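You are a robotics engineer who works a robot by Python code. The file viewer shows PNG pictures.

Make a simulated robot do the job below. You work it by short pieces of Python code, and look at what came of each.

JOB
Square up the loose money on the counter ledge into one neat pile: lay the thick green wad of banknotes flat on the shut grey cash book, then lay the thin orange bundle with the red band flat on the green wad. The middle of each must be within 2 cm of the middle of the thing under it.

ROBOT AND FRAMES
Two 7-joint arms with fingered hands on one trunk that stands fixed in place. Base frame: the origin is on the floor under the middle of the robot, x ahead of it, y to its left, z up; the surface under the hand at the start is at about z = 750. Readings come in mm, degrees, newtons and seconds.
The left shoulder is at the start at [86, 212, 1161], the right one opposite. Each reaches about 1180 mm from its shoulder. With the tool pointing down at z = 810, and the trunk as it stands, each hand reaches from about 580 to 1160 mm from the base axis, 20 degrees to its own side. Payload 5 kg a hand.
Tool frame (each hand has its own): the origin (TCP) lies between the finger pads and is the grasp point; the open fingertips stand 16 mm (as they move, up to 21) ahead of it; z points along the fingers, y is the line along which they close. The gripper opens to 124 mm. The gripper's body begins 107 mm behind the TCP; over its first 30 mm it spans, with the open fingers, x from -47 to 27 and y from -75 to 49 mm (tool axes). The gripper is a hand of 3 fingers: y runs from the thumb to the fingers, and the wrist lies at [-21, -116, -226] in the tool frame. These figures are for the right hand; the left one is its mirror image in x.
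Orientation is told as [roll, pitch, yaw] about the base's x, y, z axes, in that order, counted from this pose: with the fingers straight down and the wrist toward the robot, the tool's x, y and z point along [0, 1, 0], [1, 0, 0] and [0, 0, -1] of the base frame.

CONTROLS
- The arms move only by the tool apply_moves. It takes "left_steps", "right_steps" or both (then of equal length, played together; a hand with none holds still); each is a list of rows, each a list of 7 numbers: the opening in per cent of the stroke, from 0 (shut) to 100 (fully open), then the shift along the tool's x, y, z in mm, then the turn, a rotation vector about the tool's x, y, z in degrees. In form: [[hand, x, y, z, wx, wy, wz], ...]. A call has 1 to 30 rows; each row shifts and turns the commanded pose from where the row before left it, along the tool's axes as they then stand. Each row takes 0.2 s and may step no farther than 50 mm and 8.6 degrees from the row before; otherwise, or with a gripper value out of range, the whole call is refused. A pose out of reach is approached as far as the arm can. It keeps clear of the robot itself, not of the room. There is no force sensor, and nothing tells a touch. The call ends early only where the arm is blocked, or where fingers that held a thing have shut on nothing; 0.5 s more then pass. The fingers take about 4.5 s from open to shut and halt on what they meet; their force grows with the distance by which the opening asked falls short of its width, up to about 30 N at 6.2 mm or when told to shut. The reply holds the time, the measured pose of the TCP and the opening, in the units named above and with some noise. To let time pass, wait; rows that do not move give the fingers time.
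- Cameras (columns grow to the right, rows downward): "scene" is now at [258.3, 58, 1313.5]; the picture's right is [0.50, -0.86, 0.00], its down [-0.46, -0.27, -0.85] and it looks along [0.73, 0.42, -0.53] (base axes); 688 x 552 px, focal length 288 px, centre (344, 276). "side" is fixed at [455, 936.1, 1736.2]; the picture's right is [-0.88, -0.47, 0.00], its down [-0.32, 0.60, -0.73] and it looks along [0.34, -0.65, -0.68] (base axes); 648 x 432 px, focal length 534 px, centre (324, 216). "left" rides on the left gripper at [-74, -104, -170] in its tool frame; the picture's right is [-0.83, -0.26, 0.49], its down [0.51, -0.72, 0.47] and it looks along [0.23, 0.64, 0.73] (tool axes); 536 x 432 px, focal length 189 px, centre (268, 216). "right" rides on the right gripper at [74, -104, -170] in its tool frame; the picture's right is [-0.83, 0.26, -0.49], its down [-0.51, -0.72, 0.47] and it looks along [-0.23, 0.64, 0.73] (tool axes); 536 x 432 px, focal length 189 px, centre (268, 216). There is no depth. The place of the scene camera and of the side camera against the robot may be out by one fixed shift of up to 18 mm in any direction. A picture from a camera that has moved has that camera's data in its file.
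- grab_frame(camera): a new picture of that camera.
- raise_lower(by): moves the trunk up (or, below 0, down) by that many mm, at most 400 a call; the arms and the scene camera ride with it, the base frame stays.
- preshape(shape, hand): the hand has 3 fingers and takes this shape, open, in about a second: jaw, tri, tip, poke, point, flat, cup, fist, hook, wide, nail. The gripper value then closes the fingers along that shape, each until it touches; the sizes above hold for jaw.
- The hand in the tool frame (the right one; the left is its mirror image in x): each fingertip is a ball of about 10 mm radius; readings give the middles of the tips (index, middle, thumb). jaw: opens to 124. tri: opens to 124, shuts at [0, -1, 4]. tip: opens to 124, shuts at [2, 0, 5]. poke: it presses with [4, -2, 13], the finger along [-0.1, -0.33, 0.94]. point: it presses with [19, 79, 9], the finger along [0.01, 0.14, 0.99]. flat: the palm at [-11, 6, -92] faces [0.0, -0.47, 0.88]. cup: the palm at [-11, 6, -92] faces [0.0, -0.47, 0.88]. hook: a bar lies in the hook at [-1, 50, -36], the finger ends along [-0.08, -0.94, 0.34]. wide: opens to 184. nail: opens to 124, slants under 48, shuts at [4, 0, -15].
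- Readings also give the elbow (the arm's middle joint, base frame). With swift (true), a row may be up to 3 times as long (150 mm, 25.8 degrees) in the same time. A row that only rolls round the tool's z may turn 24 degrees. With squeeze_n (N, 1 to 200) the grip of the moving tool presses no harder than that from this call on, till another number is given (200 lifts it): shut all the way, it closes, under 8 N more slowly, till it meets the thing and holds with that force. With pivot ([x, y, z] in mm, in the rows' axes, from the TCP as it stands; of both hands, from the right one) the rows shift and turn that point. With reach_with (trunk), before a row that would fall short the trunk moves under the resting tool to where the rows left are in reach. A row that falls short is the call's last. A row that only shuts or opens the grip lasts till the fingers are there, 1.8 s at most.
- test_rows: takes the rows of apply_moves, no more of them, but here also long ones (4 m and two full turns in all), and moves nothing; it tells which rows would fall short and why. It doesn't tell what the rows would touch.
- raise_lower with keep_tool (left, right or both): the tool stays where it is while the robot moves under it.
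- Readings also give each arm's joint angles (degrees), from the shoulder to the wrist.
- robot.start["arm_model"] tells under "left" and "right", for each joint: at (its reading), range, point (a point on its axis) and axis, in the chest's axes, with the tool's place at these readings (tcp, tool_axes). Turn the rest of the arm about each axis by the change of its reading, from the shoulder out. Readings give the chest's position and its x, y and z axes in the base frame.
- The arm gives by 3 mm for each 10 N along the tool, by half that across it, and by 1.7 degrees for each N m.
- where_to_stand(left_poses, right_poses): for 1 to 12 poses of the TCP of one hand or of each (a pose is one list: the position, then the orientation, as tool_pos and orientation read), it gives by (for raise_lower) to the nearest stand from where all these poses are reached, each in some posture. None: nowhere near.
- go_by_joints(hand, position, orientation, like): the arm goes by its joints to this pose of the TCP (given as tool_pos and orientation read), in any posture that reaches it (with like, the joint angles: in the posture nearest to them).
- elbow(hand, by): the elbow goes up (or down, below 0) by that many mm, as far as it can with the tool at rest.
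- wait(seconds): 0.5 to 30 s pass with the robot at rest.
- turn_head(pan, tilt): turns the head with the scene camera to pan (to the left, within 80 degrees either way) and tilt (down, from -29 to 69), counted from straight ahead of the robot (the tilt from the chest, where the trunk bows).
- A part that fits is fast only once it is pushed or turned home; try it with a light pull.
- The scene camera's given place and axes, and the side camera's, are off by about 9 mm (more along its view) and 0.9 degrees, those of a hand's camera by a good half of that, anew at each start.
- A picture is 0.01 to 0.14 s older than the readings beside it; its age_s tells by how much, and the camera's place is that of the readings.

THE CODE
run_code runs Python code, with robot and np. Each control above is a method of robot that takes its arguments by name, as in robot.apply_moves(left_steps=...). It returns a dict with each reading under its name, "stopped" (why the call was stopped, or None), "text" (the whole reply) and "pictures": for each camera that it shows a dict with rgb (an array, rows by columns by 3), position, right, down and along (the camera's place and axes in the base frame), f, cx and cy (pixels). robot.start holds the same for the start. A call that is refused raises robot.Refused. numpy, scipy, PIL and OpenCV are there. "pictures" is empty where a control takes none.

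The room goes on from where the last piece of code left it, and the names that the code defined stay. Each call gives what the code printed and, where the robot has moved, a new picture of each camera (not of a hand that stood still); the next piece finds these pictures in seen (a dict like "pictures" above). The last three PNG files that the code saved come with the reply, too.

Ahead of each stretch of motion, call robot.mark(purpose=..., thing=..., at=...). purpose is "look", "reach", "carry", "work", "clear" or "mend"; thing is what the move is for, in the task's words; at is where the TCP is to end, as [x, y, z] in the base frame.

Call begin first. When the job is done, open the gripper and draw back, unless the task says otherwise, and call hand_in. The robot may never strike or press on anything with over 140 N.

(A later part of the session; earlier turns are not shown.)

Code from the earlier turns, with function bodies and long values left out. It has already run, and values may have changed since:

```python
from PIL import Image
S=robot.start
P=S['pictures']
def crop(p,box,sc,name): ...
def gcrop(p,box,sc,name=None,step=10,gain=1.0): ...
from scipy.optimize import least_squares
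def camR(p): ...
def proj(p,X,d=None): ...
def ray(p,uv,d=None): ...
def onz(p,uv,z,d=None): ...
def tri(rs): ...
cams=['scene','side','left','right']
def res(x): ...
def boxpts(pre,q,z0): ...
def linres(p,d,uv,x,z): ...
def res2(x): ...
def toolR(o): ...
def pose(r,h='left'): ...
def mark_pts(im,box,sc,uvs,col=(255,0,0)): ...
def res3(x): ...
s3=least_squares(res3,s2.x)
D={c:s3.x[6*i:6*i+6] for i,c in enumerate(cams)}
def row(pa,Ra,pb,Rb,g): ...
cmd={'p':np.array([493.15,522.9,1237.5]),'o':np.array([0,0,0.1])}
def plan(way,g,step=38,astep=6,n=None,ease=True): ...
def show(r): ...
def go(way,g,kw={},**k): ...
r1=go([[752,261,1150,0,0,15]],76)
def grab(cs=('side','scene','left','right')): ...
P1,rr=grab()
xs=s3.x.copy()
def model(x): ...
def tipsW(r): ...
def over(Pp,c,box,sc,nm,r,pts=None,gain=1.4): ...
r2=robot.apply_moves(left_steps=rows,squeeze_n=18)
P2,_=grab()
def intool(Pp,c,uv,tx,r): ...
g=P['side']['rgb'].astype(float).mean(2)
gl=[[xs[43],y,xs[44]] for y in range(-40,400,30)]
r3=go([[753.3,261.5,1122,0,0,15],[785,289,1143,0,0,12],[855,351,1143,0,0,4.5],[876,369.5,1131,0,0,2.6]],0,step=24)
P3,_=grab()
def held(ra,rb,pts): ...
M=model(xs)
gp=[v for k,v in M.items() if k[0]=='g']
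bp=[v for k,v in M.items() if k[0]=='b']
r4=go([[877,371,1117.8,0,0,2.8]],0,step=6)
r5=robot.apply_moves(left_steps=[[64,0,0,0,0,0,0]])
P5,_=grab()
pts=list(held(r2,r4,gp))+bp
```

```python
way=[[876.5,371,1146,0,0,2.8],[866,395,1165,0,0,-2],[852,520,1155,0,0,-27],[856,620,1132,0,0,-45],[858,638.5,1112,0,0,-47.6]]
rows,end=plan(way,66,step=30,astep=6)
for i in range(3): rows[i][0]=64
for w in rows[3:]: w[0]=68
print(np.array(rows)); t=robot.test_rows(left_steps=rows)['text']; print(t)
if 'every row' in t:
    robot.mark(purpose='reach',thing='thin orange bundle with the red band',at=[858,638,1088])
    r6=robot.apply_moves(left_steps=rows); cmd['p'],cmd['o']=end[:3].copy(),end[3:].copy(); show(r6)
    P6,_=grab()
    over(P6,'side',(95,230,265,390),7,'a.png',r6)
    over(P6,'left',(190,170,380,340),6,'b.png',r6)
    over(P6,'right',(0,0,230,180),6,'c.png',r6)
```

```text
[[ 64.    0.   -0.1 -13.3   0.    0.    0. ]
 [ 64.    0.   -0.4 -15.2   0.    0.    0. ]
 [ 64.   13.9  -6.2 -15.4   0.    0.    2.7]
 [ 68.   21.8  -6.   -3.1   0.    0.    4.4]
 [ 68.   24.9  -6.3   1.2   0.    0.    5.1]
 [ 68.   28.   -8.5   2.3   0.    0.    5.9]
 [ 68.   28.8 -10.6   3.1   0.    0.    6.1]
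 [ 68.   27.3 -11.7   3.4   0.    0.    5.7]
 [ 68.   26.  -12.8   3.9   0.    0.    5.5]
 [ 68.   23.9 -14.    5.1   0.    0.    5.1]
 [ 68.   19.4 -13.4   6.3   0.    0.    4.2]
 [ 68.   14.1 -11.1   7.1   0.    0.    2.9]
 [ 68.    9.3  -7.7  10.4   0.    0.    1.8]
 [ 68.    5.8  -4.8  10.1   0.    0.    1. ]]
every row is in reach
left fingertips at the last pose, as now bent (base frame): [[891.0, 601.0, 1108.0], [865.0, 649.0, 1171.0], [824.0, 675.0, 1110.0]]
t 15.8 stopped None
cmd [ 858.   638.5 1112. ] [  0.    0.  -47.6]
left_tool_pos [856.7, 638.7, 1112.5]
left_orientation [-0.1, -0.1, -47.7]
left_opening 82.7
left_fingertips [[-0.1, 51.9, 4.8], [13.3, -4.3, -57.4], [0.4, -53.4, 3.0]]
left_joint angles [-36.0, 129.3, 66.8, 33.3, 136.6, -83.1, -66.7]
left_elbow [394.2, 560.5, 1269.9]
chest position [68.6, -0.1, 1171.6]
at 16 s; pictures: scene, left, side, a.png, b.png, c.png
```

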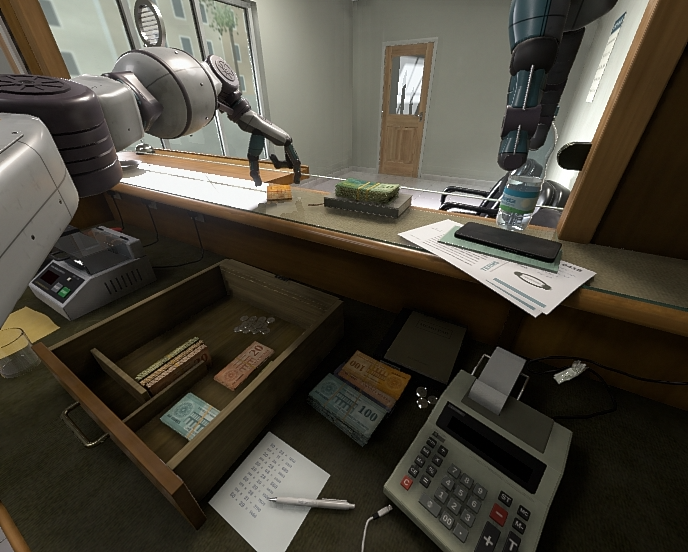

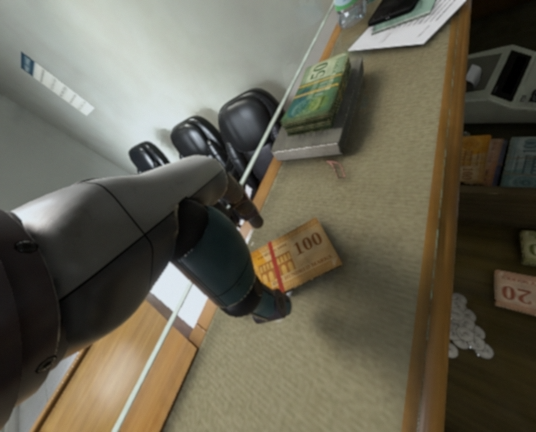

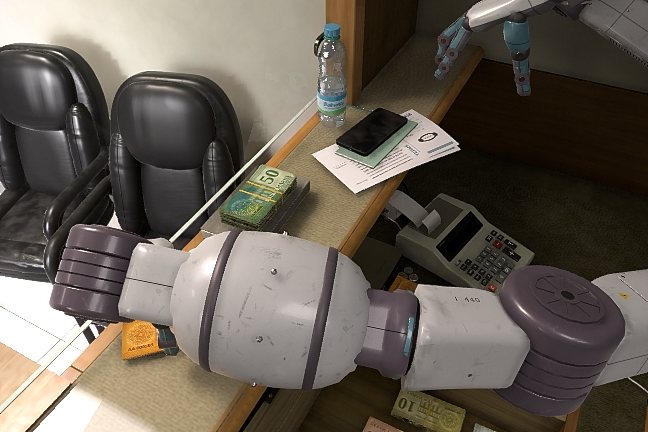

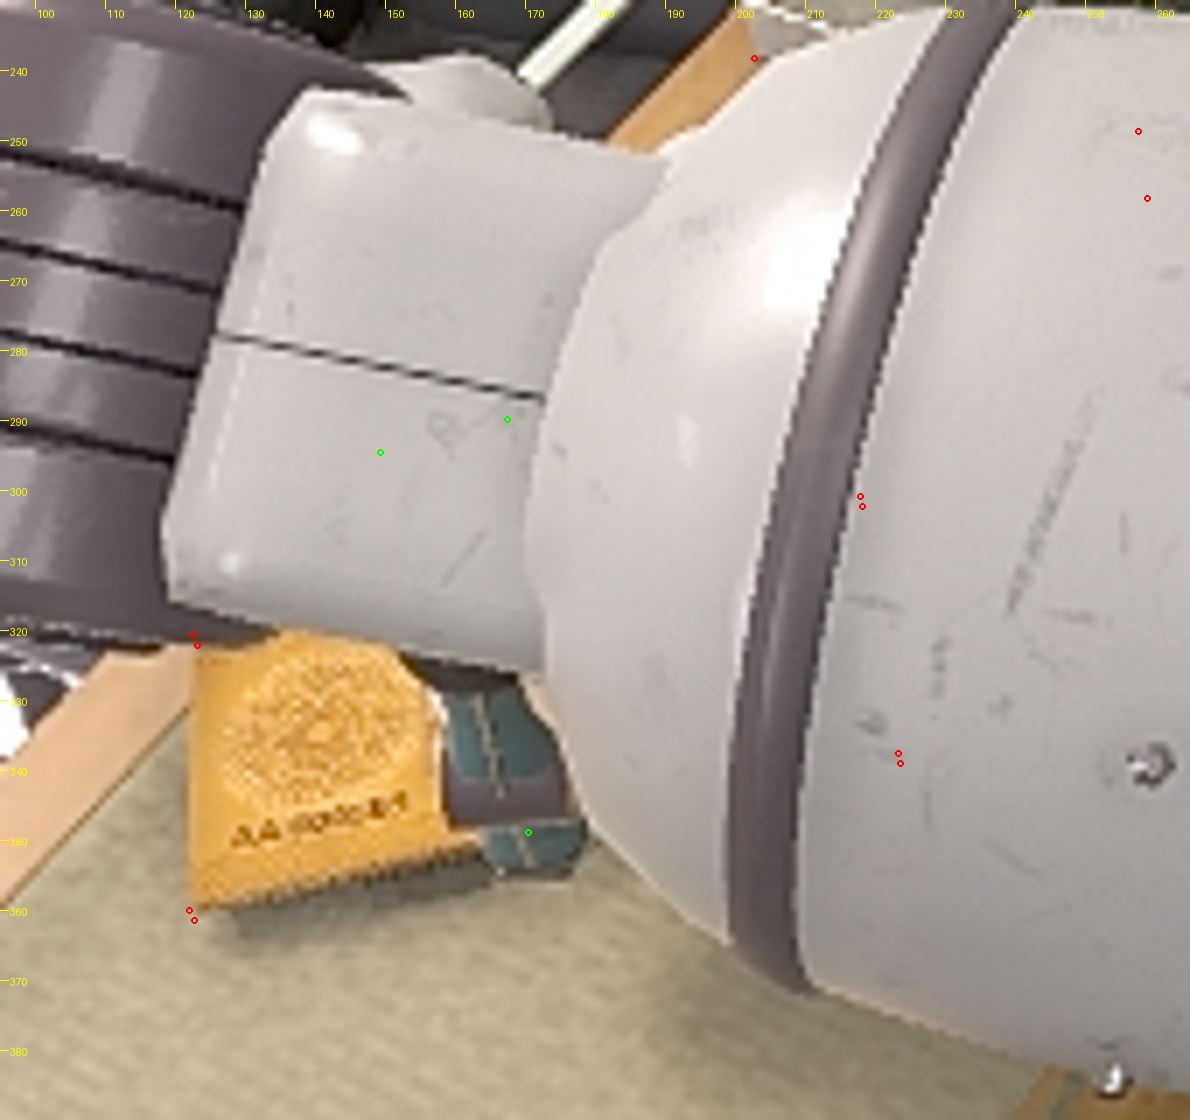

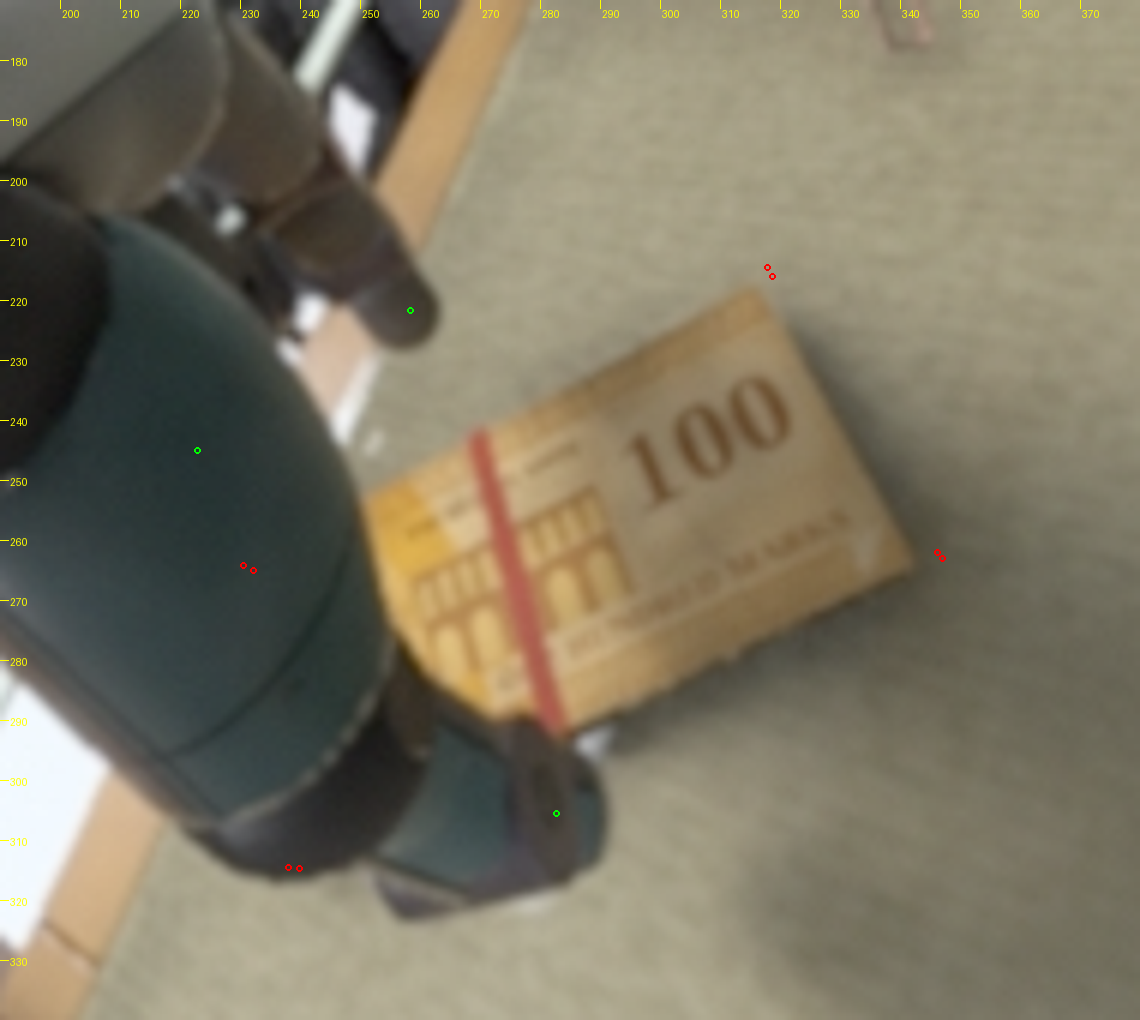

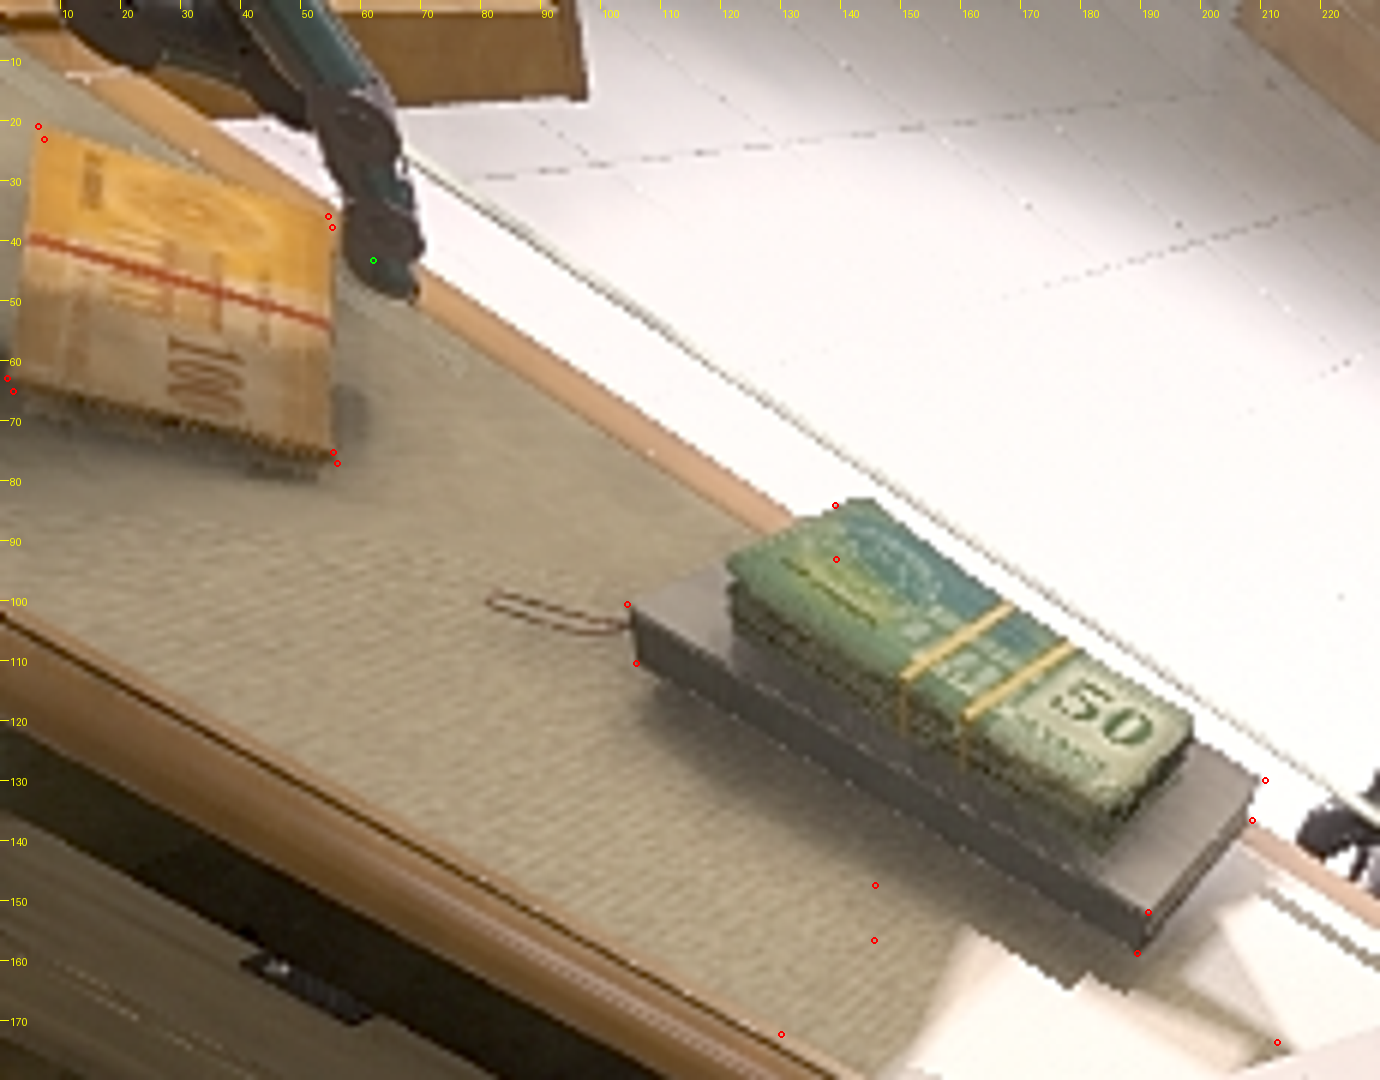

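```python
over(P6,'left',(260,40,380,180),8,'a.png',r6,bp)
over(P6,'scene',(235,120,325,210),11,'b.png',r6)
over(P6,'side',(195,150,325,250),9,'c.png',r6,list(held(r2,r4,gp))+bp)
```

```text
at 16 s; pictures: a.png, b.png, c.png
```

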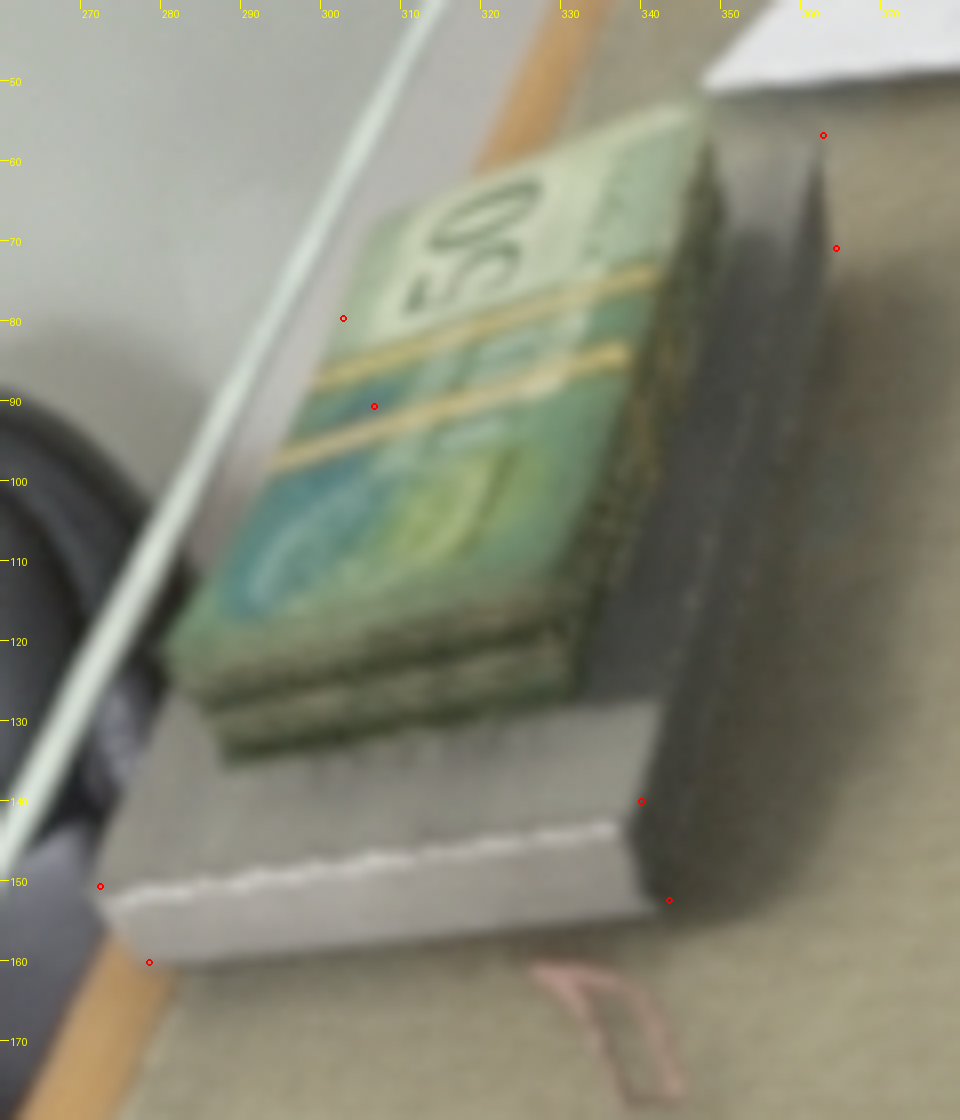

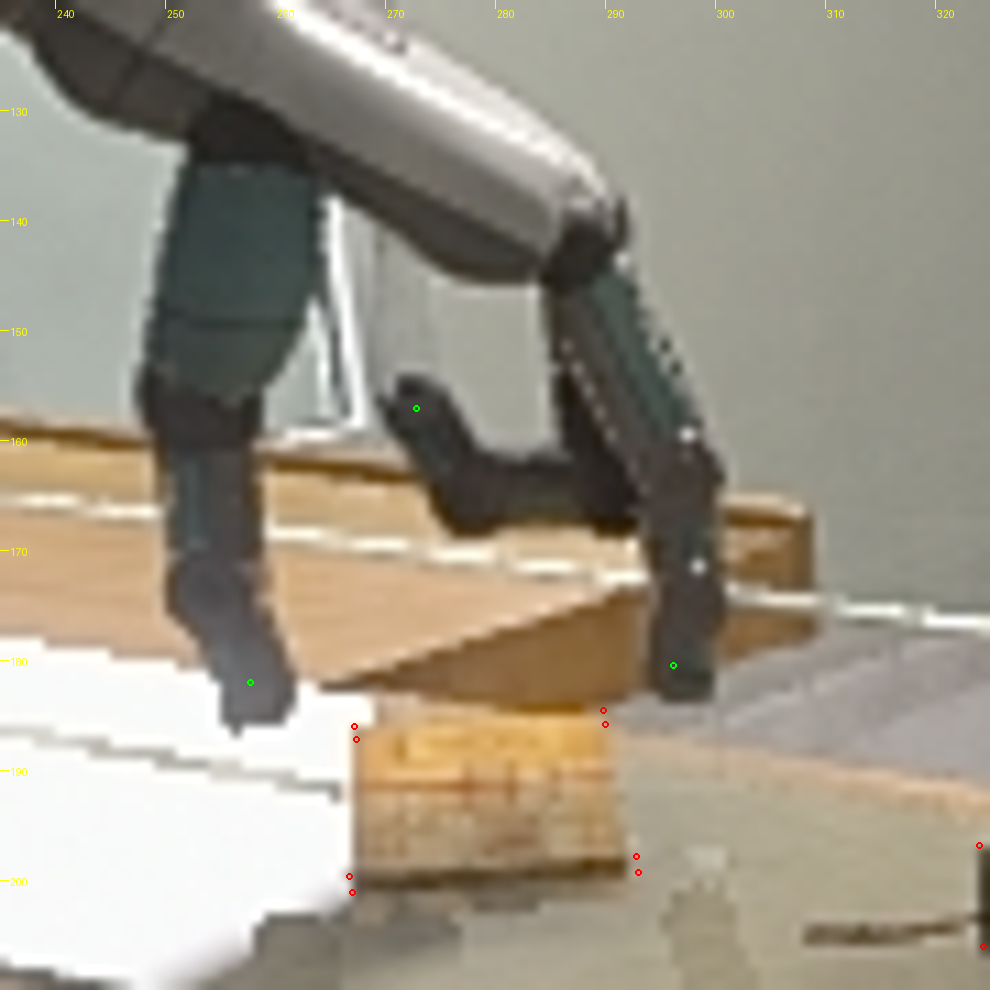

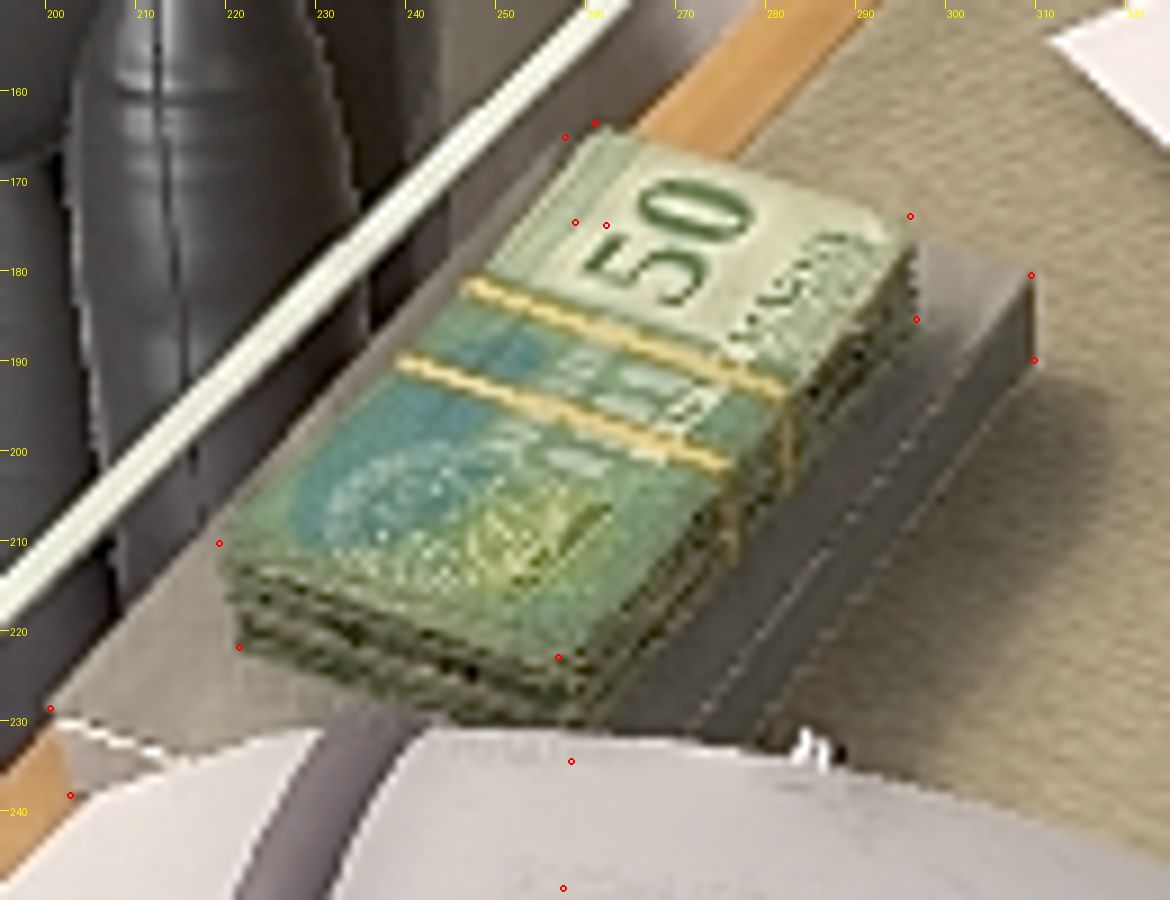

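```python
extra=[(P1,'left',{'bFR':(266.3,170.5),'bNR':(272,219),'gFR':(316.5,219.3),'gNR':(346.5,269)}),
(P2,'left',{'bFR':(252.3,150.3),'bNR':(254.5,200.3)}),
(P3,'left',{'bFR':(322.8,191),'bNR':(374,263),'bNL':(217.5,335)}),
(P5,'left',{'bFR':(322,185),'bNR':(376.5,259.7),'bNL':(211.5,336),'oFR':(162.8,353),'oNR':(131,406.5),'oNL':(111,338)}),
(P6,'left',{'oFR':(316,217.3),'oNR':(342.5,264.3),'bFL':(270.8,151.5),'bNL':(338,141.5),'bNLb':(342.5,154.2),'bFLb':(277,161),'bNR':(362.3,57.5),'bandF':(269.7,241.3),'bandN':(282.7,292)}),
(P,'side',{'bandF':(171.3,310),'bandN':(172,348)}),(P,'right',{'bandN':(4.5,39.7),'bandF':(55,54)})]
known2=[(P6,'scene',tipsW(r6)[2],(258.2,182.2)),(P6,'scene',tipsW(r6)[0],(296.9,180.7)),(P6,'right',tipsW(r6)[0],(63.3,43.5)),(P1,'side',tipsW(r1)[0],(320.7,165)),(P1,'side',tipsW(r1)[2],(385.5,172.5))]
def res4(x):
    Dd={c:x[6*i:6*i+6] for i,c in enumerate(cams)}; M=model(x); r=list(res3(x[:45]))
    t=x[45]; M['bandF']=M['oFL']*t+M['oFR']*(1-t); M['bandN']=M['oNL']*t+M['oNR']*(1-t)
    J=x[46:].reshape(-1,6)
    for i,(Pp,c,ob) in enumerate(extra):
        for n,uv in ob.items(): r+=list((proj(Pp[c],M[n],Dd[c]+(J[i] if i<5 else 0))-uv)/0.7)
    for Pp,c,Xk,uv in known2: r+=list((proj(Pp[c],Xk,Dd[c])-uv)/0.8)
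    r+=list((J/[.5,.5,.5,.1,.1,.1]).ravel())
    return np.array(r)
s4=least_squares(res4,np.r_[s3.x,0.5,np.zeros(30)])
sd=np.sqrt(np.diag(np.linalg.inv(s4.jac.T@s4.jac)))
print(s4.cost); print(s4.x[:24].reshape(4,6)); print(s4.x[24],sd[24]); print(s4.x[25:43].reshape(3,6)); print(sd[25:43].reshape(3,6)); print(s4.x[43:45],s4.x[45]); print(s4.x[46:].reshape(-1,6))
D={c:s4.x[6*i:6*i+6] for i,c in enumerate(cams)}; xs=s4.x[:45].copy()
zt=xs[24]+xs[42]
for n,uv in extra[4][2].items():
    if n[0]!='b' or n.startswith('band'):
        X_=onz(P6['left'],uv,zt,D['left']); p,R=pose(r6); print(n,X_,R.T@(X_-p))
```

```text
82.89259384084815
[[-14.9  11.   -8.   -0.3   0.2  -0.3]
 [  4.1   6.7   0.    0.1   0.   -0.5]
 [ -0.2  -0.2   0.4   0.1   0.1   0.5]
 [ -2.4  -0.3  -5.1   0.3   0.3   0. ]]
1076.0319039454407 0.8108343337643323
[[883.6 369.9   2.5 191.2 110.5  23.4]
 [753.3 261.1  15.1 138.7  72.7  27. ]
 [859.9 640.2 -47.8 139.6  67.9   3.6]]
[[0.6 0.5 0.1 0.5 0.6 0.6]
 [0.7 0.5 0.2 0.6 0.6 0.6]
 [0.8 0.7 0.2 0.8 0.4 0.7]]
[ 950.3 1114.1] 0.5051401646273456
[[-0.1  0.1  0.2  0.  -0.  -0. ]
 [ 0.2 -0.1 -0.  -0.  -0.  -0. ]
 [-0.2 -0.   0.2 -0.   0.   0. ]
 [ 0.1  0.  -0.2  0.   0.   0.1]
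 [ 0.3 -0.2 -0.1 -0.  -0.1  0. ]]
oFR [ 830.2  569.7 1079.6] [-66.   33.1  33.1]
oNR [ 785.9  619.  1079.6] [-65.6 -33.1  32.9]
bandF [ 882.7  614.  1079.6] [ 2.7 35.7 32.9]
bandN [ 839.7  666.9 1079.6] [  6.4 -32.4  32.8]
at 16 s; pictures: none, as the robot has not moved
```

```python
r7=go([[860.4,639.9,1087.3,0,0,-47.7]],68,step=8)
P7,_=grab()
over(P7,'scene',(240,150,320,215),13,'a.png',r7)
over(P7,'left',(190,170,380,340),6,'b.png',r7)
over(P7,'right',(0,0,100,90),10,'c.png',r7)
```

```text
t 17.4 stopped None
cmd [ 860.4  639.9 1087.3] [  0.    0.  -47.7]
left_tool_pos [861.0, 639.0, 1089.9]
left_orientation [0.0, -0.1, -47.7]
left_opening 82.6
left_fingertips [[-0.1, 51.9, 4.8], [13.3, -4.3, -57.4], [0.4, -53.4, 3.0]]
left_joint angles [-37.6, 128.7, 67.0, 34.3, 136.9, -81.3, -67.3]
left_elbow [393.9, 566.7, 1259.3]
chest position [68.8, -0.3, 1171.5]
at 17 s; pictures: scene, left, side, a.png, b.png, c.png
```

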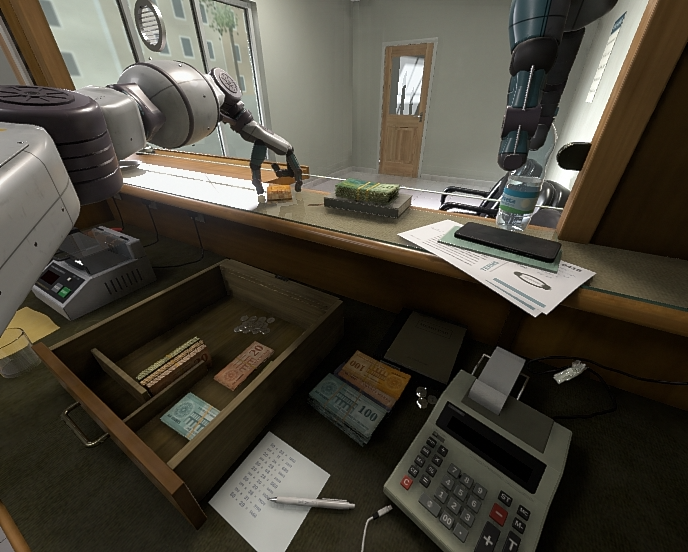

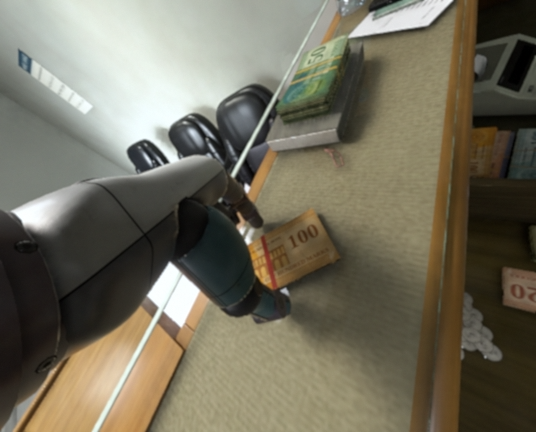

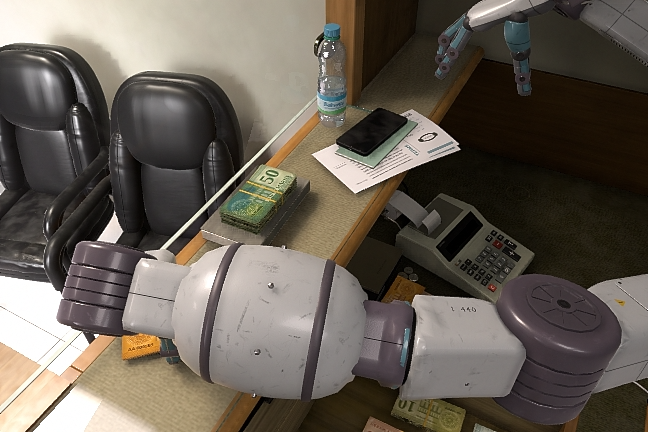

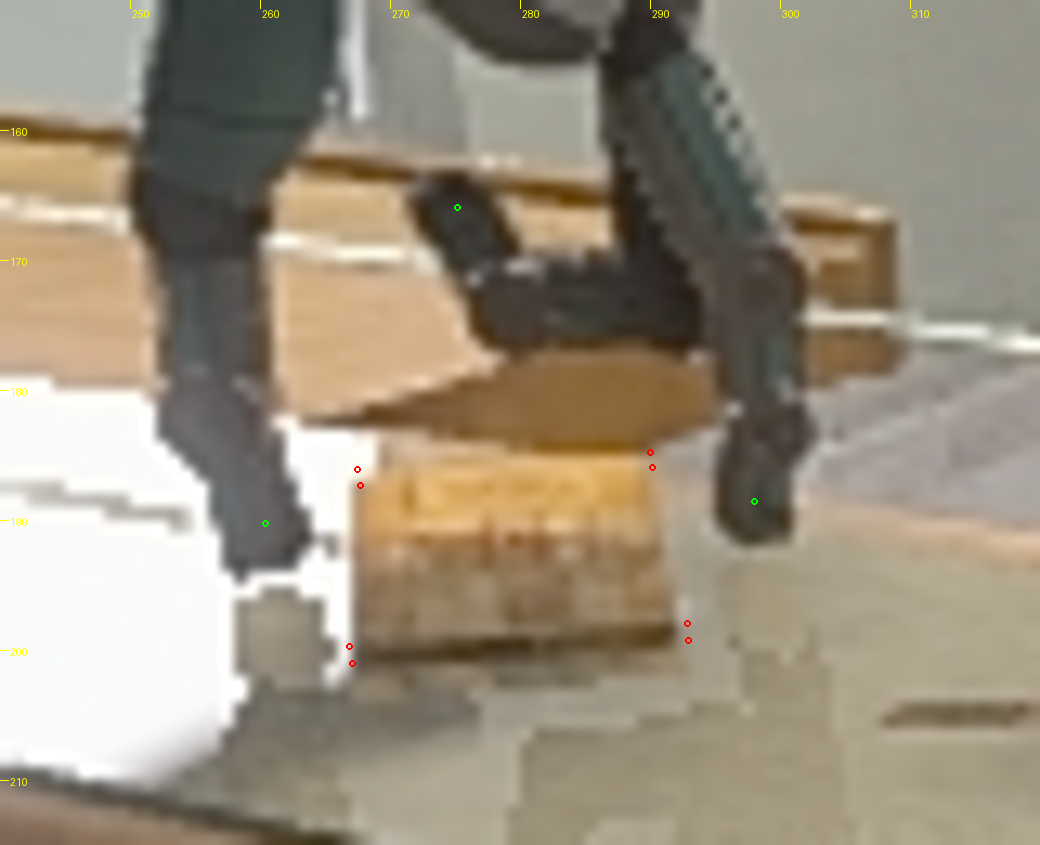

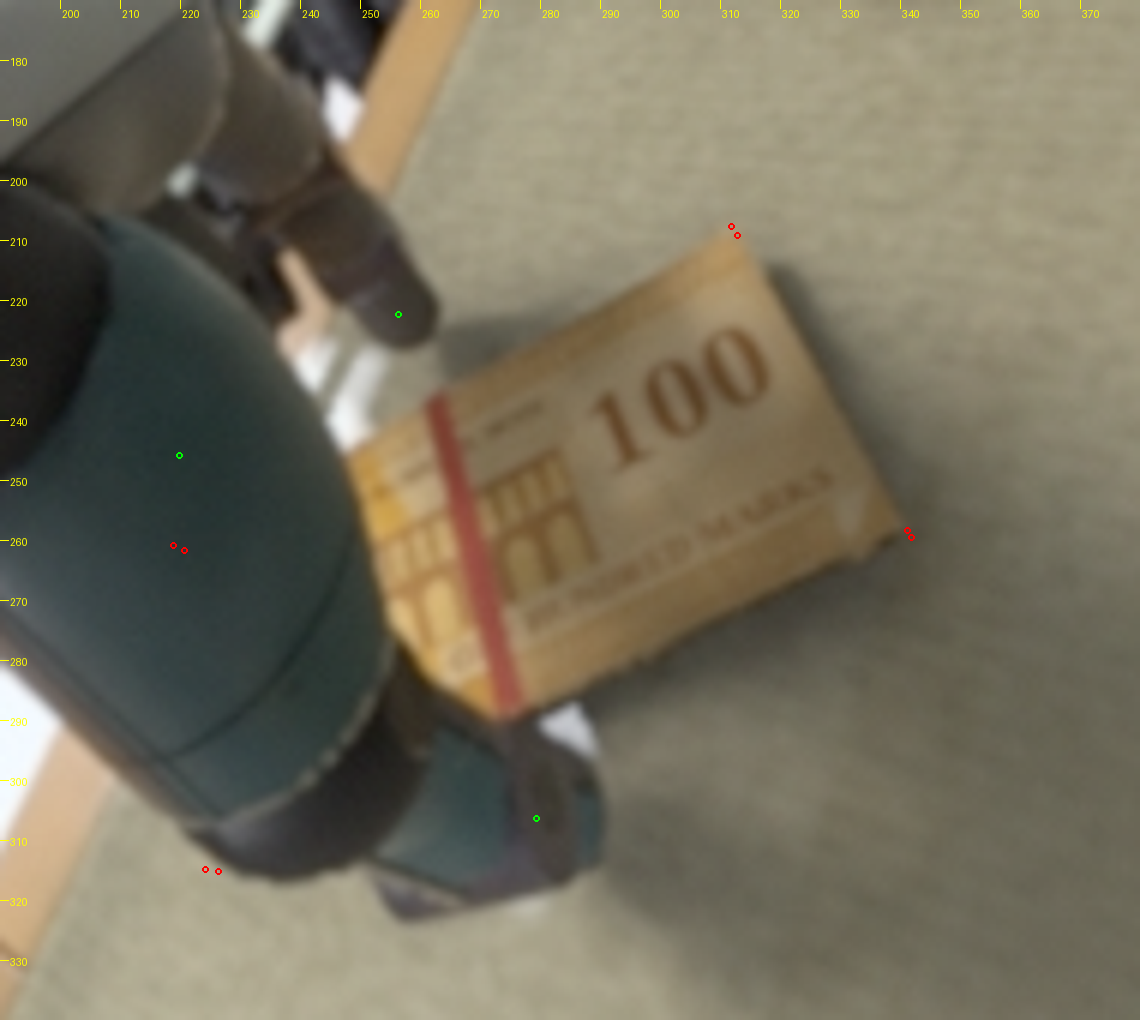

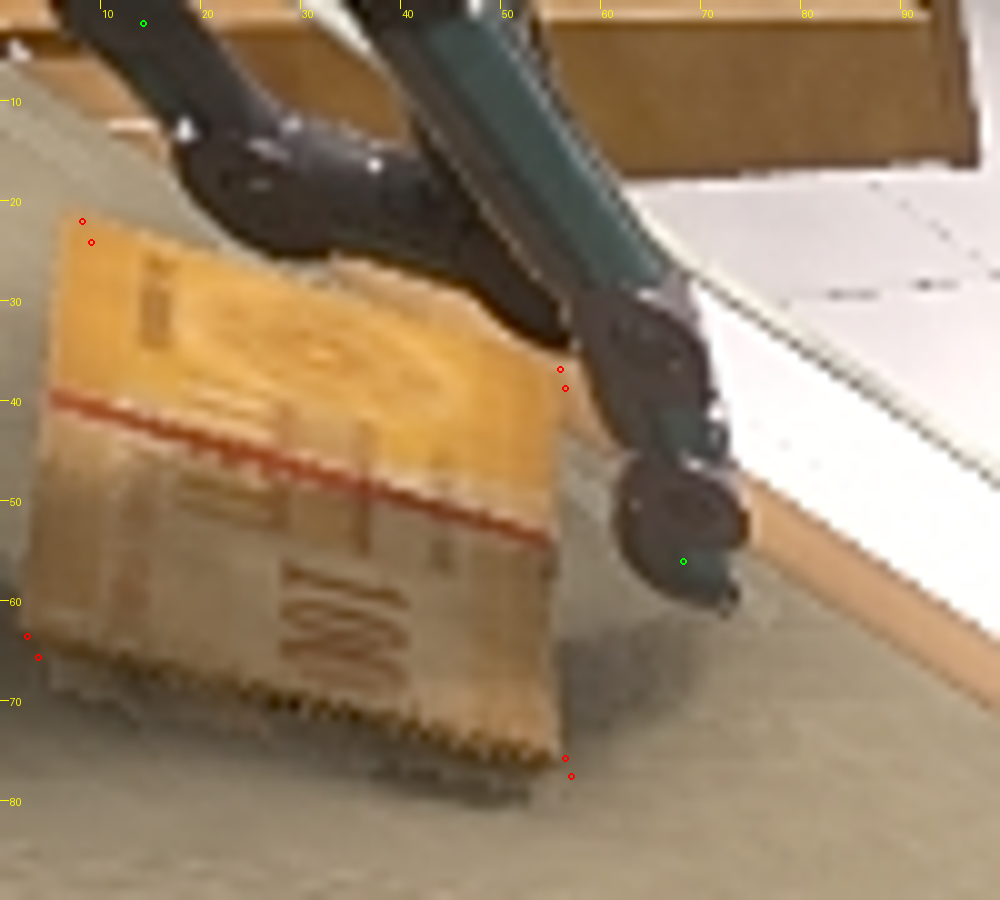

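```python
p,R=pose(S); camT=R.T@(P['left']['position']-p); camRT=camR(P['left'])@R
def tcp_from_cam(pp):
    Rw=camR(pp).T@camRT; return pp['position']-Rw@camT
def avg(c,n=8):
    fr=[robot.grab_frame(camera=c)['pictures'][c] for _ in range(n)]; o=dict(fr[-1]); o['rgb']=np.mean([f['rgb'] for f in fr],0).astype(np.uint8); return o,fr
o,fr=avg('left',4); print([tcp_from_cam(f) for f in fr]); print(tcp_from_cam(P1['left']),tcp_from_cam(P6['left']),tcp_from_cam(P3['left']),tcp_from_cam(P5['left']))
o,_=avg('scene'); im=Image.fromarray(o['rgb']).crop((248,175,308,210)).resize((1320,770),Image.NEAREST); im.save('a.png')
o,_=avg('side'); gcrop(o,(115,325,195,380),14,'b.png',gain=1.4)
```

```text
[array([ 862. ,  639.3, 1090. ]), array([ 862. ,  639.3, 1090. ]), array([ 862. ,  639.3, 1090. ]), array([ 862. ,  639.3, 1090. ])]
[ 752.6  259.7 1149.4] [ 859.2  640.1 1112.7] [ 874.1  367.3 1131.4] [ 876.6  370.3 1118.1]
at 17 s; pictures: a.png, b.png
```

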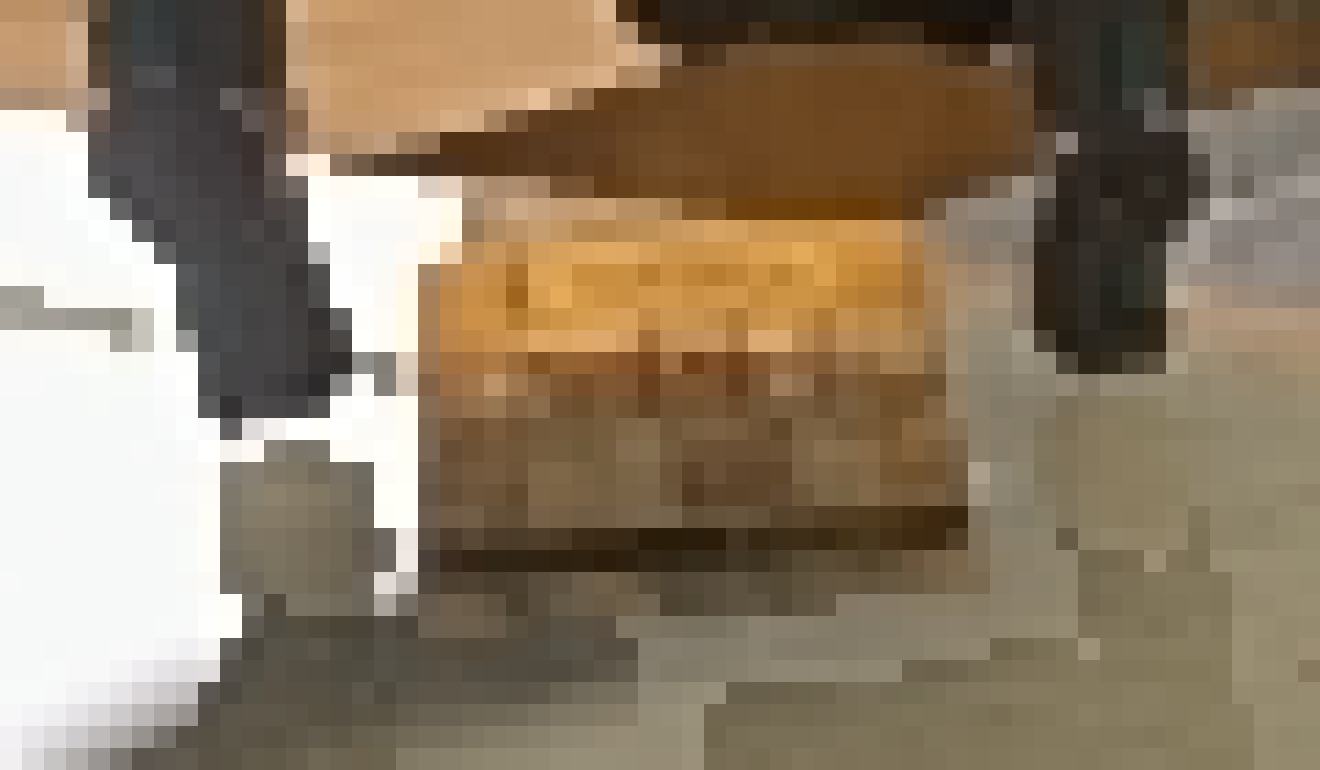

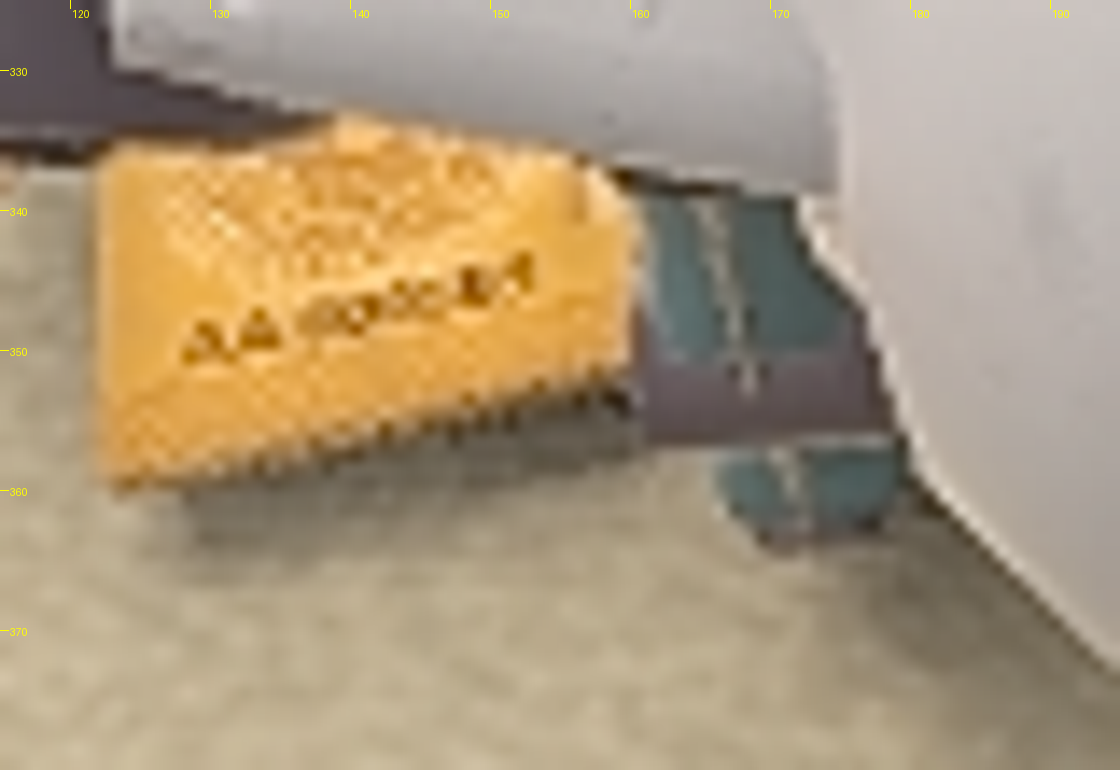

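```python
r8=robot.apply_moves(left_steps=[[0,0,0,0,0,0,0]],squeeze_n=10); show(r8)
P8,_=grab(); print(tcp_from_cam(P8['left']))
over(P8,'scene',(240,150,320,215),13,'a.png',r8)
over(P8,'left',(190,170,380,340),6,'b.png',r8)
over(P8,'right',(0,0,100,90),10,'c.png',r8)
```

```text
t 19.5 stopped None
cmd [ 860.4  639.9 1087.3] [  0.    0.  -47.7]
left_tool_pos [859.8, 637.5, 1092.1]
left_orientation [0.0, -0.2, -47.7]
left_opening 57.0
left_fingertips [[0.0, 37.1, 5.3], [12.6, -4.4, -62.5], [-0.3, -40.0, 3.9]]
left_joint angles [-37.6, 128.7, 67.0, 34.2, 137.0, -81.3, -67.3]
left_elbow [394.5, 564.3, 1262.6]
chest position [68.8, -0.5, 1171.5]
[ 862.2  638.9 1091.2]
at 19 s; pictures: scene, left, side, a.png, b.png, c.png
```

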